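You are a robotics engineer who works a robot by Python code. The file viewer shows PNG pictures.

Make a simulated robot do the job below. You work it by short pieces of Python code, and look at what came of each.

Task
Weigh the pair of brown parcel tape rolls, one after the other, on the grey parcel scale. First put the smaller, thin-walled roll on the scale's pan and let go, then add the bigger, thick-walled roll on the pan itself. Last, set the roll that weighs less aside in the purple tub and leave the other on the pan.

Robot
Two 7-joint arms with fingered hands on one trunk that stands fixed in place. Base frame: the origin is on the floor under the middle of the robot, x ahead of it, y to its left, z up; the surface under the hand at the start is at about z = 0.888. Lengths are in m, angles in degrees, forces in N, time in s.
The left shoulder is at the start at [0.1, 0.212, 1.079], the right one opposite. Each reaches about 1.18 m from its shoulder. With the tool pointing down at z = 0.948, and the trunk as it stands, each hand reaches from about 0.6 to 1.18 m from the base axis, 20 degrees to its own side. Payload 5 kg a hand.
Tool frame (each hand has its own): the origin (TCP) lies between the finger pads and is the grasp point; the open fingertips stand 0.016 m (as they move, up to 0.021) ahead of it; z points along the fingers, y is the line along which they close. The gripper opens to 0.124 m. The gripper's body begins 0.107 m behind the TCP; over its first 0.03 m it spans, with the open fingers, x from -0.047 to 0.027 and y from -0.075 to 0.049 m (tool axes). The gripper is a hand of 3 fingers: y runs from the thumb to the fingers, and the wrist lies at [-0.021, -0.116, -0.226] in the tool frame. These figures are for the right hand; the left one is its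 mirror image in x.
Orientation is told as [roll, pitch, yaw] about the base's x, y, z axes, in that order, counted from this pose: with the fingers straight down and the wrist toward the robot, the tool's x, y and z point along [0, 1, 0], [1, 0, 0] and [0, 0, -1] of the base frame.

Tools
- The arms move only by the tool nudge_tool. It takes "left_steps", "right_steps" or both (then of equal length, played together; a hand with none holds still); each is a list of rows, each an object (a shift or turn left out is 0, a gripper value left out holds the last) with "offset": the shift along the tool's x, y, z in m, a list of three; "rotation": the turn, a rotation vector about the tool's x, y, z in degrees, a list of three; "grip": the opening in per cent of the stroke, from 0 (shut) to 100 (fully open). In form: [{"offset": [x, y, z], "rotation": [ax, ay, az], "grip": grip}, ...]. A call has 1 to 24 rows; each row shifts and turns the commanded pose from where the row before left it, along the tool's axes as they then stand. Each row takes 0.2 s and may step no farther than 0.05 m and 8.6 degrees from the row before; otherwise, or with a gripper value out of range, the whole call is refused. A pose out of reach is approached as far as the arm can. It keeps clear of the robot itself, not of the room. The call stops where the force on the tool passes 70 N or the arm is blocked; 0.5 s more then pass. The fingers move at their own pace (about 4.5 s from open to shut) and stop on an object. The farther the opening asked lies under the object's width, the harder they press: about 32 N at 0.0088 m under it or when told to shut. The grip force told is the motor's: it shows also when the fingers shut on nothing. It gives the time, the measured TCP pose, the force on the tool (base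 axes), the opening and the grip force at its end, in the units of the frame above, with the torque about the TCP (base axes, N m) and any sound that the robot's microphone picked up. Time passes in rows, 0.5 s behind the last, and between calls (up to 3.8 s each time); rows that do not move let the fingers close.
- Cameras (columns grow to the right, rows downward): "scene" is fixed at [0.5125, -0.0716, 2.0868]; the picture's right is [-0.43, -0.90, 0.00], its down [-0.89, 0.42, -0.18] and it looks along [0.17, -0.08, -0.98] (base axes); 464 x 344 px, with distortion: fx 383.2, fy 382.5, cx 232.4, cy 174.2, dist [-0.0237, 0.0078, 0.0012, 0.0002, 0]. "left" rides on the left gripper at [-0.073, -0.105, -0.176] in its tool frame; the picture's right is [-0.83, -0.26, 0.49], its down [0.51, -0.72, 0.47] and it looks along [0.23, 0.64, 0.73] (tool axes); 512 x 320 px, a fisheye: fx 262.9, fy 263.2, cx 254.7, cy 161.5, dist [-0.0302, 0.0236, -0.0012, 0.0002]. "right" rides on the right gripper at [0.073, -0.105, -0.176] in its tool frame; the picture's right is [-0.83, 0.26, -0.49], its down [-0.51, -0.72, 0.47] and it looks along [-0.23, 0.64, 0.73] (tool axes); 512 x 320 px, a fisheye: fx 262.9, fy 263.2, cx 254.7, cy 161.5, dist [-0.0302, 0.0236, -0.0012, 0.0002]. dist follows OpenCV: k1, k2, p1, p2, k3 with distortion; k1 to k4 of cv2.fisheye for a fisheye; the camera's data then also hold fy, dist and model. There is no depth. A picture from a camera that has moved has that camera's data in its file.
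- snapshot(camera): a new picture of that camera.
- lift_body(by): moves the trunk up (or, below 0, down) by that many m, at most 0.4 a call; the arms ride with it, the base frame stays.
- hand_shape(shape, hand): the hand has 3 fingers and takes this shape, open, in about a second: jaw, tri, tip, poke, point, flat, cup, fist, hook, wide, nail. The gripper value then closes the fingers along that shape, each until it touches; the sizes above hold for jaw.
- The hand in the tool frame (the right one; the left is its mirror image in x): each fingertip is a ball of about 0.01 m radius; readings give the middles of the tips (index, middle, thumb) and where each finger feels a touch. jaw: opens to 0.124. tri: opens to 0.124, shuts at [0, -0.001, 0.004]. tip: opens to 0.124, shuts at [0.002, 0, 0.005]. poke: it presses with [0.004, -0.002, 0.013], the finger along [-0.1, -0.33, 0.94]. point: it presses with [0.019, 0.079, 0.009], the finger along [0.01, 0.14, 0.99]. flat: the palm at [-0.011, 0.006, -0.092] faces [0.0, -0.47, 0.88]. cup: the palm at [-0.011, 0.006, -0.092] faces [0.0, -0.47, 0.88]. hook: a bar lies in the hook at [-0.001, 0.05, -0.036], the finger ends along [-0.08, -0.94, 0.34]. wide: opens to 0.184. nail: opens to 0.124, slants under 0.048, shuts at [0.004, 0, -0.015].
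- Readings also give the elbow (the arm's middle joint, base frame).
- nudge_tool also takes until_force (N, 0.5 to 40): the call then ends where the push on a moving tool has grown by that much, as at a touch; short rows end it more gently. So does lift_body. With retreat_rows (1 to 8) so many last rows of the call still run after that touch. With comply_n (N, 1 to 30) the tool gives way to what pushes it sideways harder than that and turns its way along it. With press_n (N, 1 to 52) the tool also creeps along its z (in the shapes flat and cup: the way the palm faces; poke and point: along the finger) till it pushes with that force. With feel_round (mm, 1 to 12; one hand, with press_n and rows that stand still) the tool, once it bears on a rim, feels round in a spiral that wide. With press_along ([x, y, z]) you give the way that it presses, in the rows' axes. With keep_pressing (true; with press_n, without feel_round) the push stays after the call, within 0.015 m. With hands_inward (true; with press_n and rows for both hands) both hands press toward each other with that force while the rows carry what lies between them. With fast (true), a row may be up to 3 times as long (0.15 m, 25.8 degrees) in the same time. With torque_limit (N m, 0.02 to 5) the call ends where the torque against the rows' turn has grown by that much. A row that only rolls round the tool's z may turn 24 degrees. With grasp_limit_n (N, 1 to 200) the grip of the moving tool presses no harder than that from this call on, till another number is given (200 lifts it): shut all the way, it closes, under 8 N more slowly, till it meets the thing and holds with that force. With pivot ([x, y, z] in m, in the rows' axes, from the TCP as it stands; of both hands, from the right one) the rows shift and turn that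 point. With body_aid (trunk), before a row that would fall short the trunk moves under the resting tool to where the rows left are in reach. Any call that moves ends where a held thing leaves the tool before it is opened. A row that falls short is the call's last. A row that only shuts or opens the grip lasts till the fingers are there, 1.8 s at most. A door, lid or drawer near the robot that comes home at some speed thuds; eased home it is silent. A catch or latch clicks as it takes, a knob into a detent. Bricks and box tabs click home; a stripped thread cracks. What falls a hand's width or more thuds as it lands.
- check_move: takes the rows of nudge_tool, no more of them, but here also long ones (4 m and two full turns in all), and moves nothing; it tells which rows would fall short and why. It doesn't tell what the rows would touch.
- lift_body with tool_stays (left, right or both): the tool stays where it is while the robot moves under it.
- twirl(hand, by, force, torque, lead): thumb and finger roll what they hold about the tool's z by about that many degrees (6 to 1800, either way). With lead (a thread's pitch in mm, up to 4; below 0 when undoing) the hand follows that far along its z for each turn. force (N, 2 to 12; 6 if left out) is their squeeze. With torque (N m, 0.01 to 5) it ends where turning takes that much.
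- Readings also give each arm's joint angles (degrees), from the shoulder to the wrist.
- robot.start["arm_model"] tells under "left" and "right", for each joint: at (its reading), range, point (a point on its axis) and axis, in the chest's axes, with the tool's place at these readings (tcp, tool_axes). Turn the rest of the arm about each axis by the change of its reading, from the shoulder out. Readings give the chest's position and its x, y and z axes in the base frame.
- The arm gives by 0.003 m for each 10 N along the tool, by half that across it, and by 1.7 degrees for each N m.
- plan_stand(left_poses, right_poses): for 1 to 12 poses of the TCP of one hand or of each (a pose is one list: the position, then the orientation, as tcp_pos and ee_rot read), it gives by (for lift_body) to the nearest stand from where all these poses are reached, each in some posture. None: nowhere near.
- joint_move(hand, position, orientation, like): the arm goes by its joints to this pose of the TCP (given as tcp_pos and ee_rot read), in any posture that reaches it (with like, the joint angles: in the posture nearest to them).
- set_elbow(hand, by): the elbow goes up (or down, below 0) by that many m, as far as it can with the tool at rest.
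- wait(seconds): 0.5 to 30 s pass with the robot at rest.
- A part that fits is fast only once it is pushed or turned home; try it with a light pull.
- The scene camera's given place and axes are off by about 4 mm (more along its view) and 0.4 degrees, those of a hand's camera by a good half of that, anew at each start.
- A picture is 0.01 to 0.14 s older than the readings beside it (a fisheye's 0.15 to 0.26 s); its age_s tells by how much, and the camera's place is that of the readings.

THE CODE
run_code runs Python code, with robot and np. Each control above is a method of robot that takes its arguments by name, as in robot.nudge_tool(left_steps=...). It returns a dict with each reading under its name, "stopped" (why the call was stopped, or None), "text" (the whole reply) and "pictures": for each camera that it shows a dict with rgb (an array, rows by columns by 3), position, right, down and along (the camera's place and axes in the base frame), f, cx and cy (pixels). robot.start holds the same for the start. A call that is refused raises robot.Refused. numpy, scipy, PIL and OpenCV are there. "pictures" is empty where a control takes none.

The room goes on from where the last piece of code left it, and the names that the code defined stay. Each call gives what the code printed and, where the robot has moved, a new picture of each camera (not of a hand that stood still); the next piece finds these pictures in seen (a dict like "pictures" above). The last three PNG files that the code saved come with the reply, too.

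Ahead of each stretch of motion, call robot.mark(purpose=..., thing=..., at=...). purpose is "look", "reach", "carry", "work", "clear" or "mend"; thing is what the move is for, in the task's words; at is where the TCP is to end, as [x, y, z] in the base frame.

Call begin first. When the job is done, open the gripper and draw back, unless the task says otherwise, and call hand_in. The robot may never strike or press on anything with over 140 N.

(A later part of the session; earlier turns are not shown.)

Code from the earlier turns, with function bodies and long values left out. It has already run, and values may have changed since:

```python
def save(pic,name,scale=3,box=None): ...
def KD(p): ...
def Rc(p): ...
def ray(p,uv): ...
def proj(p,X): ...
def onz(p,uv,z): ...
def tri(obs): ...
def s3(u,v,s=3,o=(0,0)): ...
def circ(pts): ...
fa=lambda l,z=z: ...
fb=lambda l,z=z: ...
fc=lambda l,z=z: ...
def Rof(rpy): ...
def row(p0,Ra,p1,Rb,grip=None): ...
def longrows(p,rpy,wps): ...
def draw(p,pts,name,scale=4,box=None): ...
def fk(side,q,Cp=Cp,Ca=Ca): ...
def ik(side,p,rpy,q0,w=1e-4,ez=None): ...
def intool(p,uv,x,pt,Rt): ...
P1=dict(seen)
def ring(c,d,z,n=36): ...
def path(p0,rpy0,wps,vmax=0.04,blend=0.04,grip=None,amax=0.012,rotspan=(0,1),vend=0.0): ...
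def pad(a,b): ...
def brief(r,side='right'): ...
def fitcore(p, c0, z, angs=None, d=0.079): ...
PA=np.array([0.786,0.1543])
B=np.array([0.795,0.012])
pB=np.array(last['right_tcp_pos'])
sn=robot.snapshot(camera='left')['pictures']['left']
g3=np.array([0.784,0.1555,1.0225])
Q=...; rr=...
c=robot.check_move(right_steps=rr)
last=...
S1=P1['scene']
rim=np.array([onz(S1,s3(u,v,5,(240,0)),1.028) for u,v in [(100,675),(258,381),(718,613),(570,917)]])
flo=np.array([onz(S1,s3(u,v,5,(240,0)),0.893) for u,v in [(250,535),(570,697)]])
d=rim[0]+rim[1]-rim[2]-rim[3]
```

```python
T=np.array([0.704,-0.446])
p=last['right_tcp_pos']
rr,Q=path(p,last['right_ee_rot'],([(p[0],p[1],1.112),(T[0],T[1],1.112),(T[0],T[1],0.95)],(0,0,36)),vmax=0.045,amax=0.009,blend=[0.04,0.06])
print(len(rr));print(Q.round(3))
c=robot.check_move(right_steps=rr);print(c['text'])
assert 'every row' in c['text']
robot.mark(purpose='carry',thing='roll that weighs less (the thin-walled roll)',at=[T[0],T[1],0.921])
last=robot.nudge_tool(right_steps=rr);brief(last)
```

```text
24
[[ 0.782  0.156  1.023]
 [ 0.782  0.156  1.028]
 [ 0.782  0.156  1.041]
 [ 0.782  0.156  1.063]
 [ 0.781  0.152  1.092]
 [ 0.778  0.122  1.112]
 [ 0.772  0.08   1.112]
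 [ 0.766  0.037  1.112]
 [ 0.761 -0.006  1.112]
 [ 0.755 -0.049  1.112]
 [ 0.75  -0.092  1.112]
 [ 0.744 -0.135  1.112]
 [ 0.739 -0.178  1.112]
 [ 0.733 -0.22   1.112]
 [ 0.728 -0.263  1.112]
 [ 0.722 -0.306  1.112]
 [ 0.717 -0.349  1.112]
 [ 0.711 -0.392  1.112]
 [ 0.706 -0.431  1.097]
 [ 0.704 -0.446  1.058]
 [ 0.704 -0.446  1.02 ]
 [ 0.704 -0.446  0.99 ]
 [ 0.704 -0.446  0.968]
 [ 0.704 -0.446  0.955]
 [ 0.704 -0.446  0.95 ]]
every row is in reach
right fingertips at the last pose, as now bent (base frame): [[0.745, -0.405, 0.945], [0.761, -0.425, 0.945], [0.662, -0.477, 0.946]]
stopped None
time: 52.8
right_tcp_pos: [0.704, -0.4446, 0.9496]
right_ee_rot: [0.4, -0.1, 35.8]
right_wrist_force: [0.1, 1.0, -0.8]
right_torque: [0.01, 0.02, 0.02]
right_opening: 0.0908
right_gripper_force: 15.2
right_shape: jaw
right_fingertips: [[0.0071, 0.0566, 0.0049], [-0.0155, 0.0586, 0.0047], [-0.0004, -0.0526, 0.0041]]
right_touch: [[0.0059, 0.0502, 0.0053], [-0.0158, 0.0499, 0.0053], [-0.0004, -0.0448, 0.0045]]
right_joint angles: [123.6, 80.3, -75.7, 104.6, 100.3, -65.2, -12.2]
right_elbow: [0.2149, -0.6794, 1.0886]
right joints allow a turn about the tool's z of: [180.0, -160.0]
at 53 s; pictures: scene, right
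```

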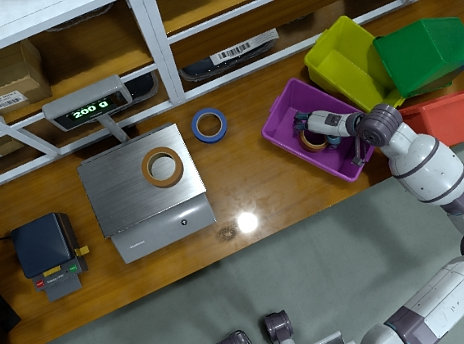

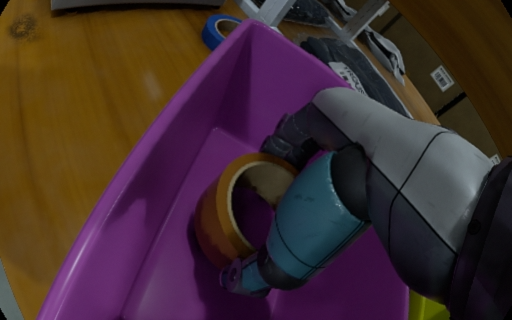

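```python
last=robot.nudge_tool(right_steps=[{'offset':[0,0,0.005]}]*4+[{'offset':[0,0,0.002]}]*8,until_force=2.5);brief(last)
```

```text
stopped stopped in row 11 (right hand): the force on the tool changed by as much as was asked; the commanded pose now lies on the row's line, as far along as the tool got
time: 55.5
right_tcp_pos: [0.7064, -0.4462, 0.9204]
right_ee_rot: [0.3, 0.0, 35.8]
right_wrist_force: [-0.1, 0.2, -0.7]
right_torque: [-0.04, 0.01, 0.02]
right_opening: 0.0908
right_gripper_force: 14.5
right_shape: jaw
right_fingertips: [[0.0071, 0.0566, 0.0049], [-0.0146, 0.0586, 0.0045], [0.001, -0.0542, 0.0044]]
right_touch: [[0.0062, 0.049, 0.0048], [-0.0153, 0.0496, 0.0052], [0.0006, -0.046, 0.0041]]
right_joint angles: [120.8, 80.7, -76.2, 105.1, 99.4, -62.2, -12.9]
right_elbow: [0.2135, -0.6796, 1.0836]
right joints allow a turn about the tool's z of: [180.0, -160.0]
stopped in row 11 (right hand): the force on the tool changed by as much as was asked; the commanded pose now lies on the row's line, as far along as the tool got
at 56 s; pictures: scene, right
```

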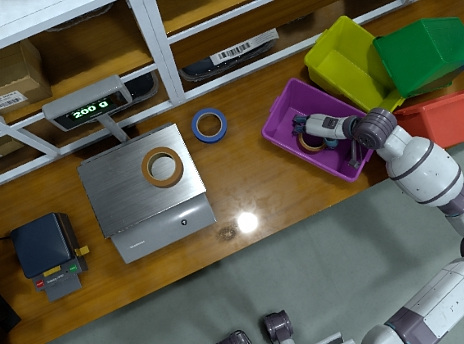

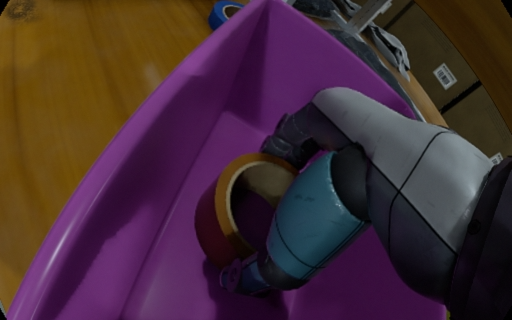

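```python
p=last['right_tcp_pos'];end=(0.63,-0.47,1.17)
rr,Q=path(p,last['right_ee_rot'],([(p[0],p[1],1.11),end],(0,0,36)),vmax=0.04,amax=0.008,blend=0.05)
c=robot.check_move(right_steps=rr);print(c['text'])
assert 'every row' in c['text']
robot.mark(purpose='clear',thing='roll that weighs less (the thin-walled roll)',at=list(end))
last=robot.nudge_tool(right_steps=[{'grip':100}]+rr);brief(last)
sc=robot.snapshot(camera='scene')['pictures']['scene'];save(sc,'a.png',3)
sn=robot.snapshot(camera='left')['pictures']['left'];save(sn,'b.png',3,(290,0,512,260))
```

```text
every row is in reach
right fingertips at the last pose, as now bent (base frame): [[0.668, -0.43, 1.165], [0.684, -0.447, 1.165], [0.584, -0.5, 1.166]]
stopped None
time: 59.9
right_tcp_pos: [0.627, -0.4692, 1.1702]
right_ee_rot: [-0.1, -0.1, 36.3]
right_wrist_force: [-0.8, -0.3, 0.7]
right_torque: [-0.01, 0.02, -0.02]
right_opening: 0.115
right_gripper_force: 0.2
right_shape: jaw
right_fingertips: [[0.0084, 0.0712, 0.0039], [-0.016, 0.072, 0.0047], [-0.0003, -0.0727, 0.0016]]
right_joint angles: [138.1, 78.9, -63.2, 100.6, 107.1, -90.4, -8.3]
right_elbow: [0.2177, -0.6774, 1.1214]
right joints allow a turn about the tool's z of: [90.0, -70.0]
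at 61 s; pictures: scene, right, a.png, b.png
```

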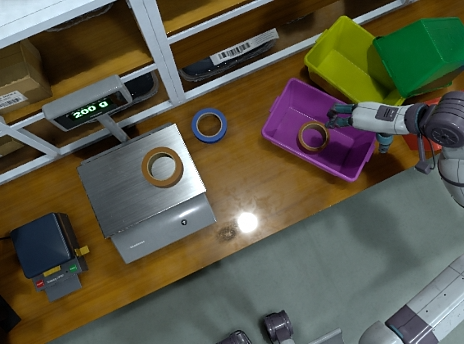

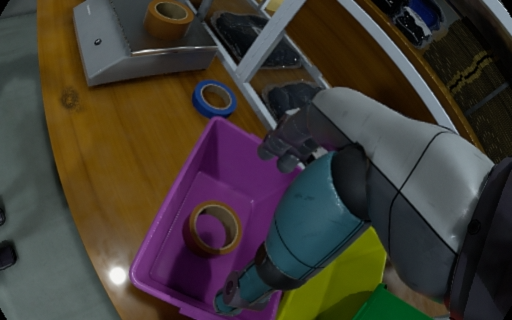

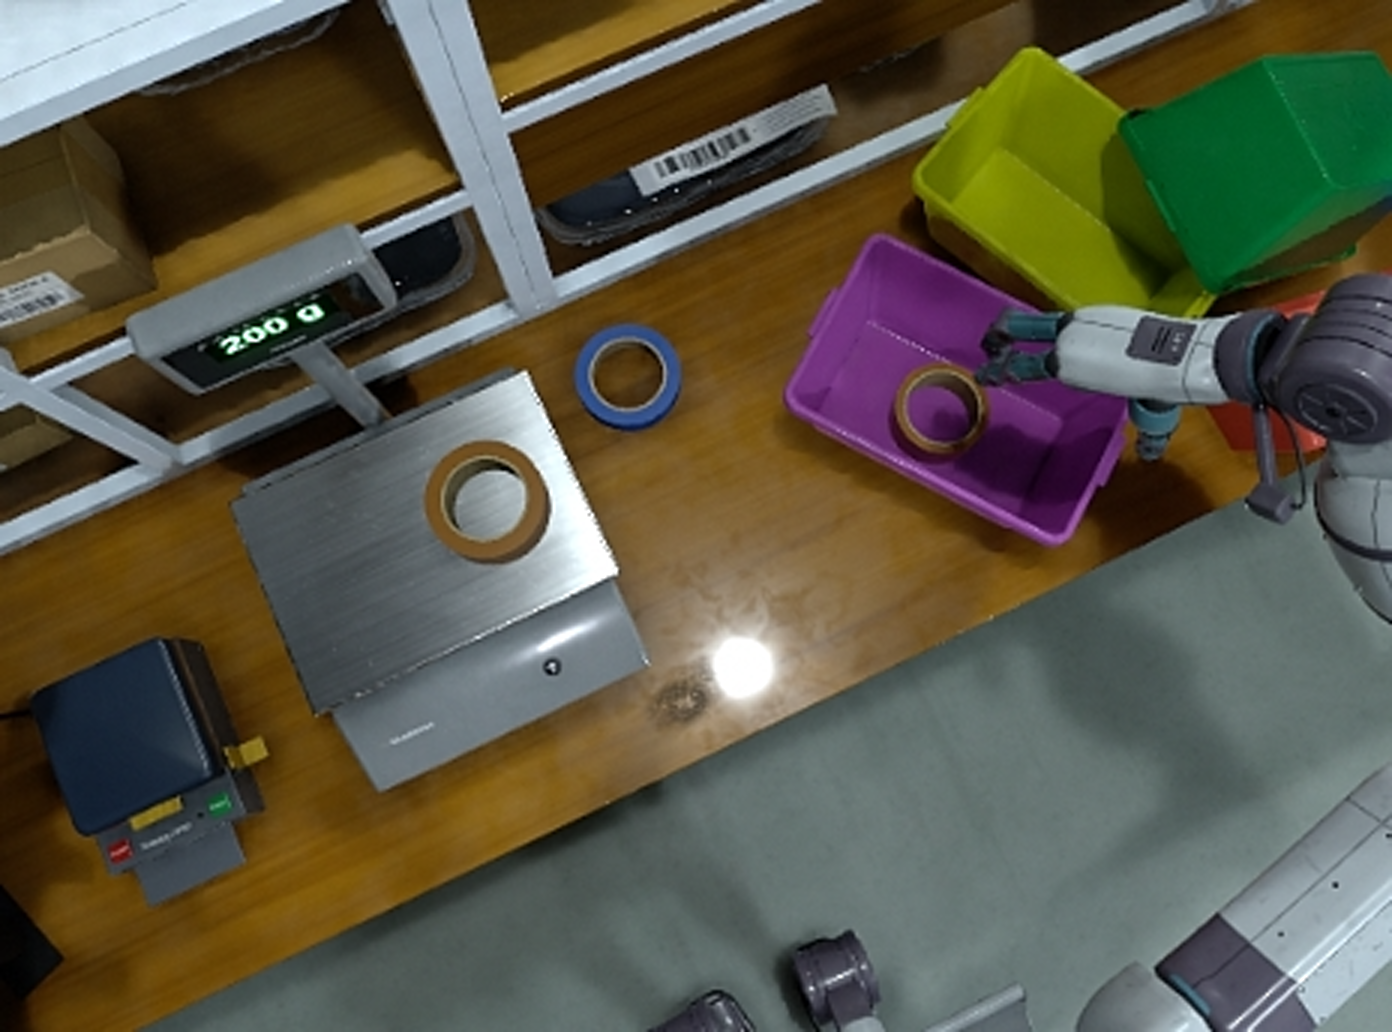

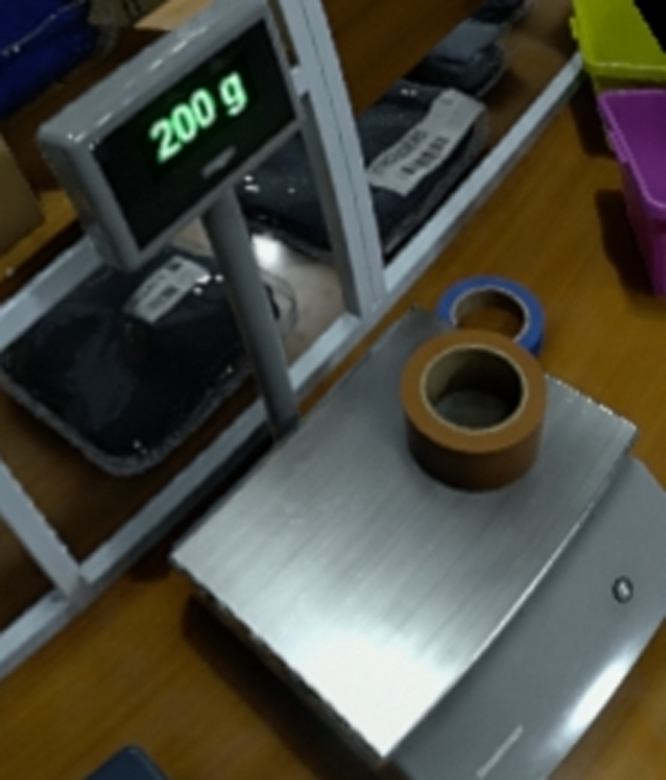

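Request:
hand_in()

```text
Handed in.
```

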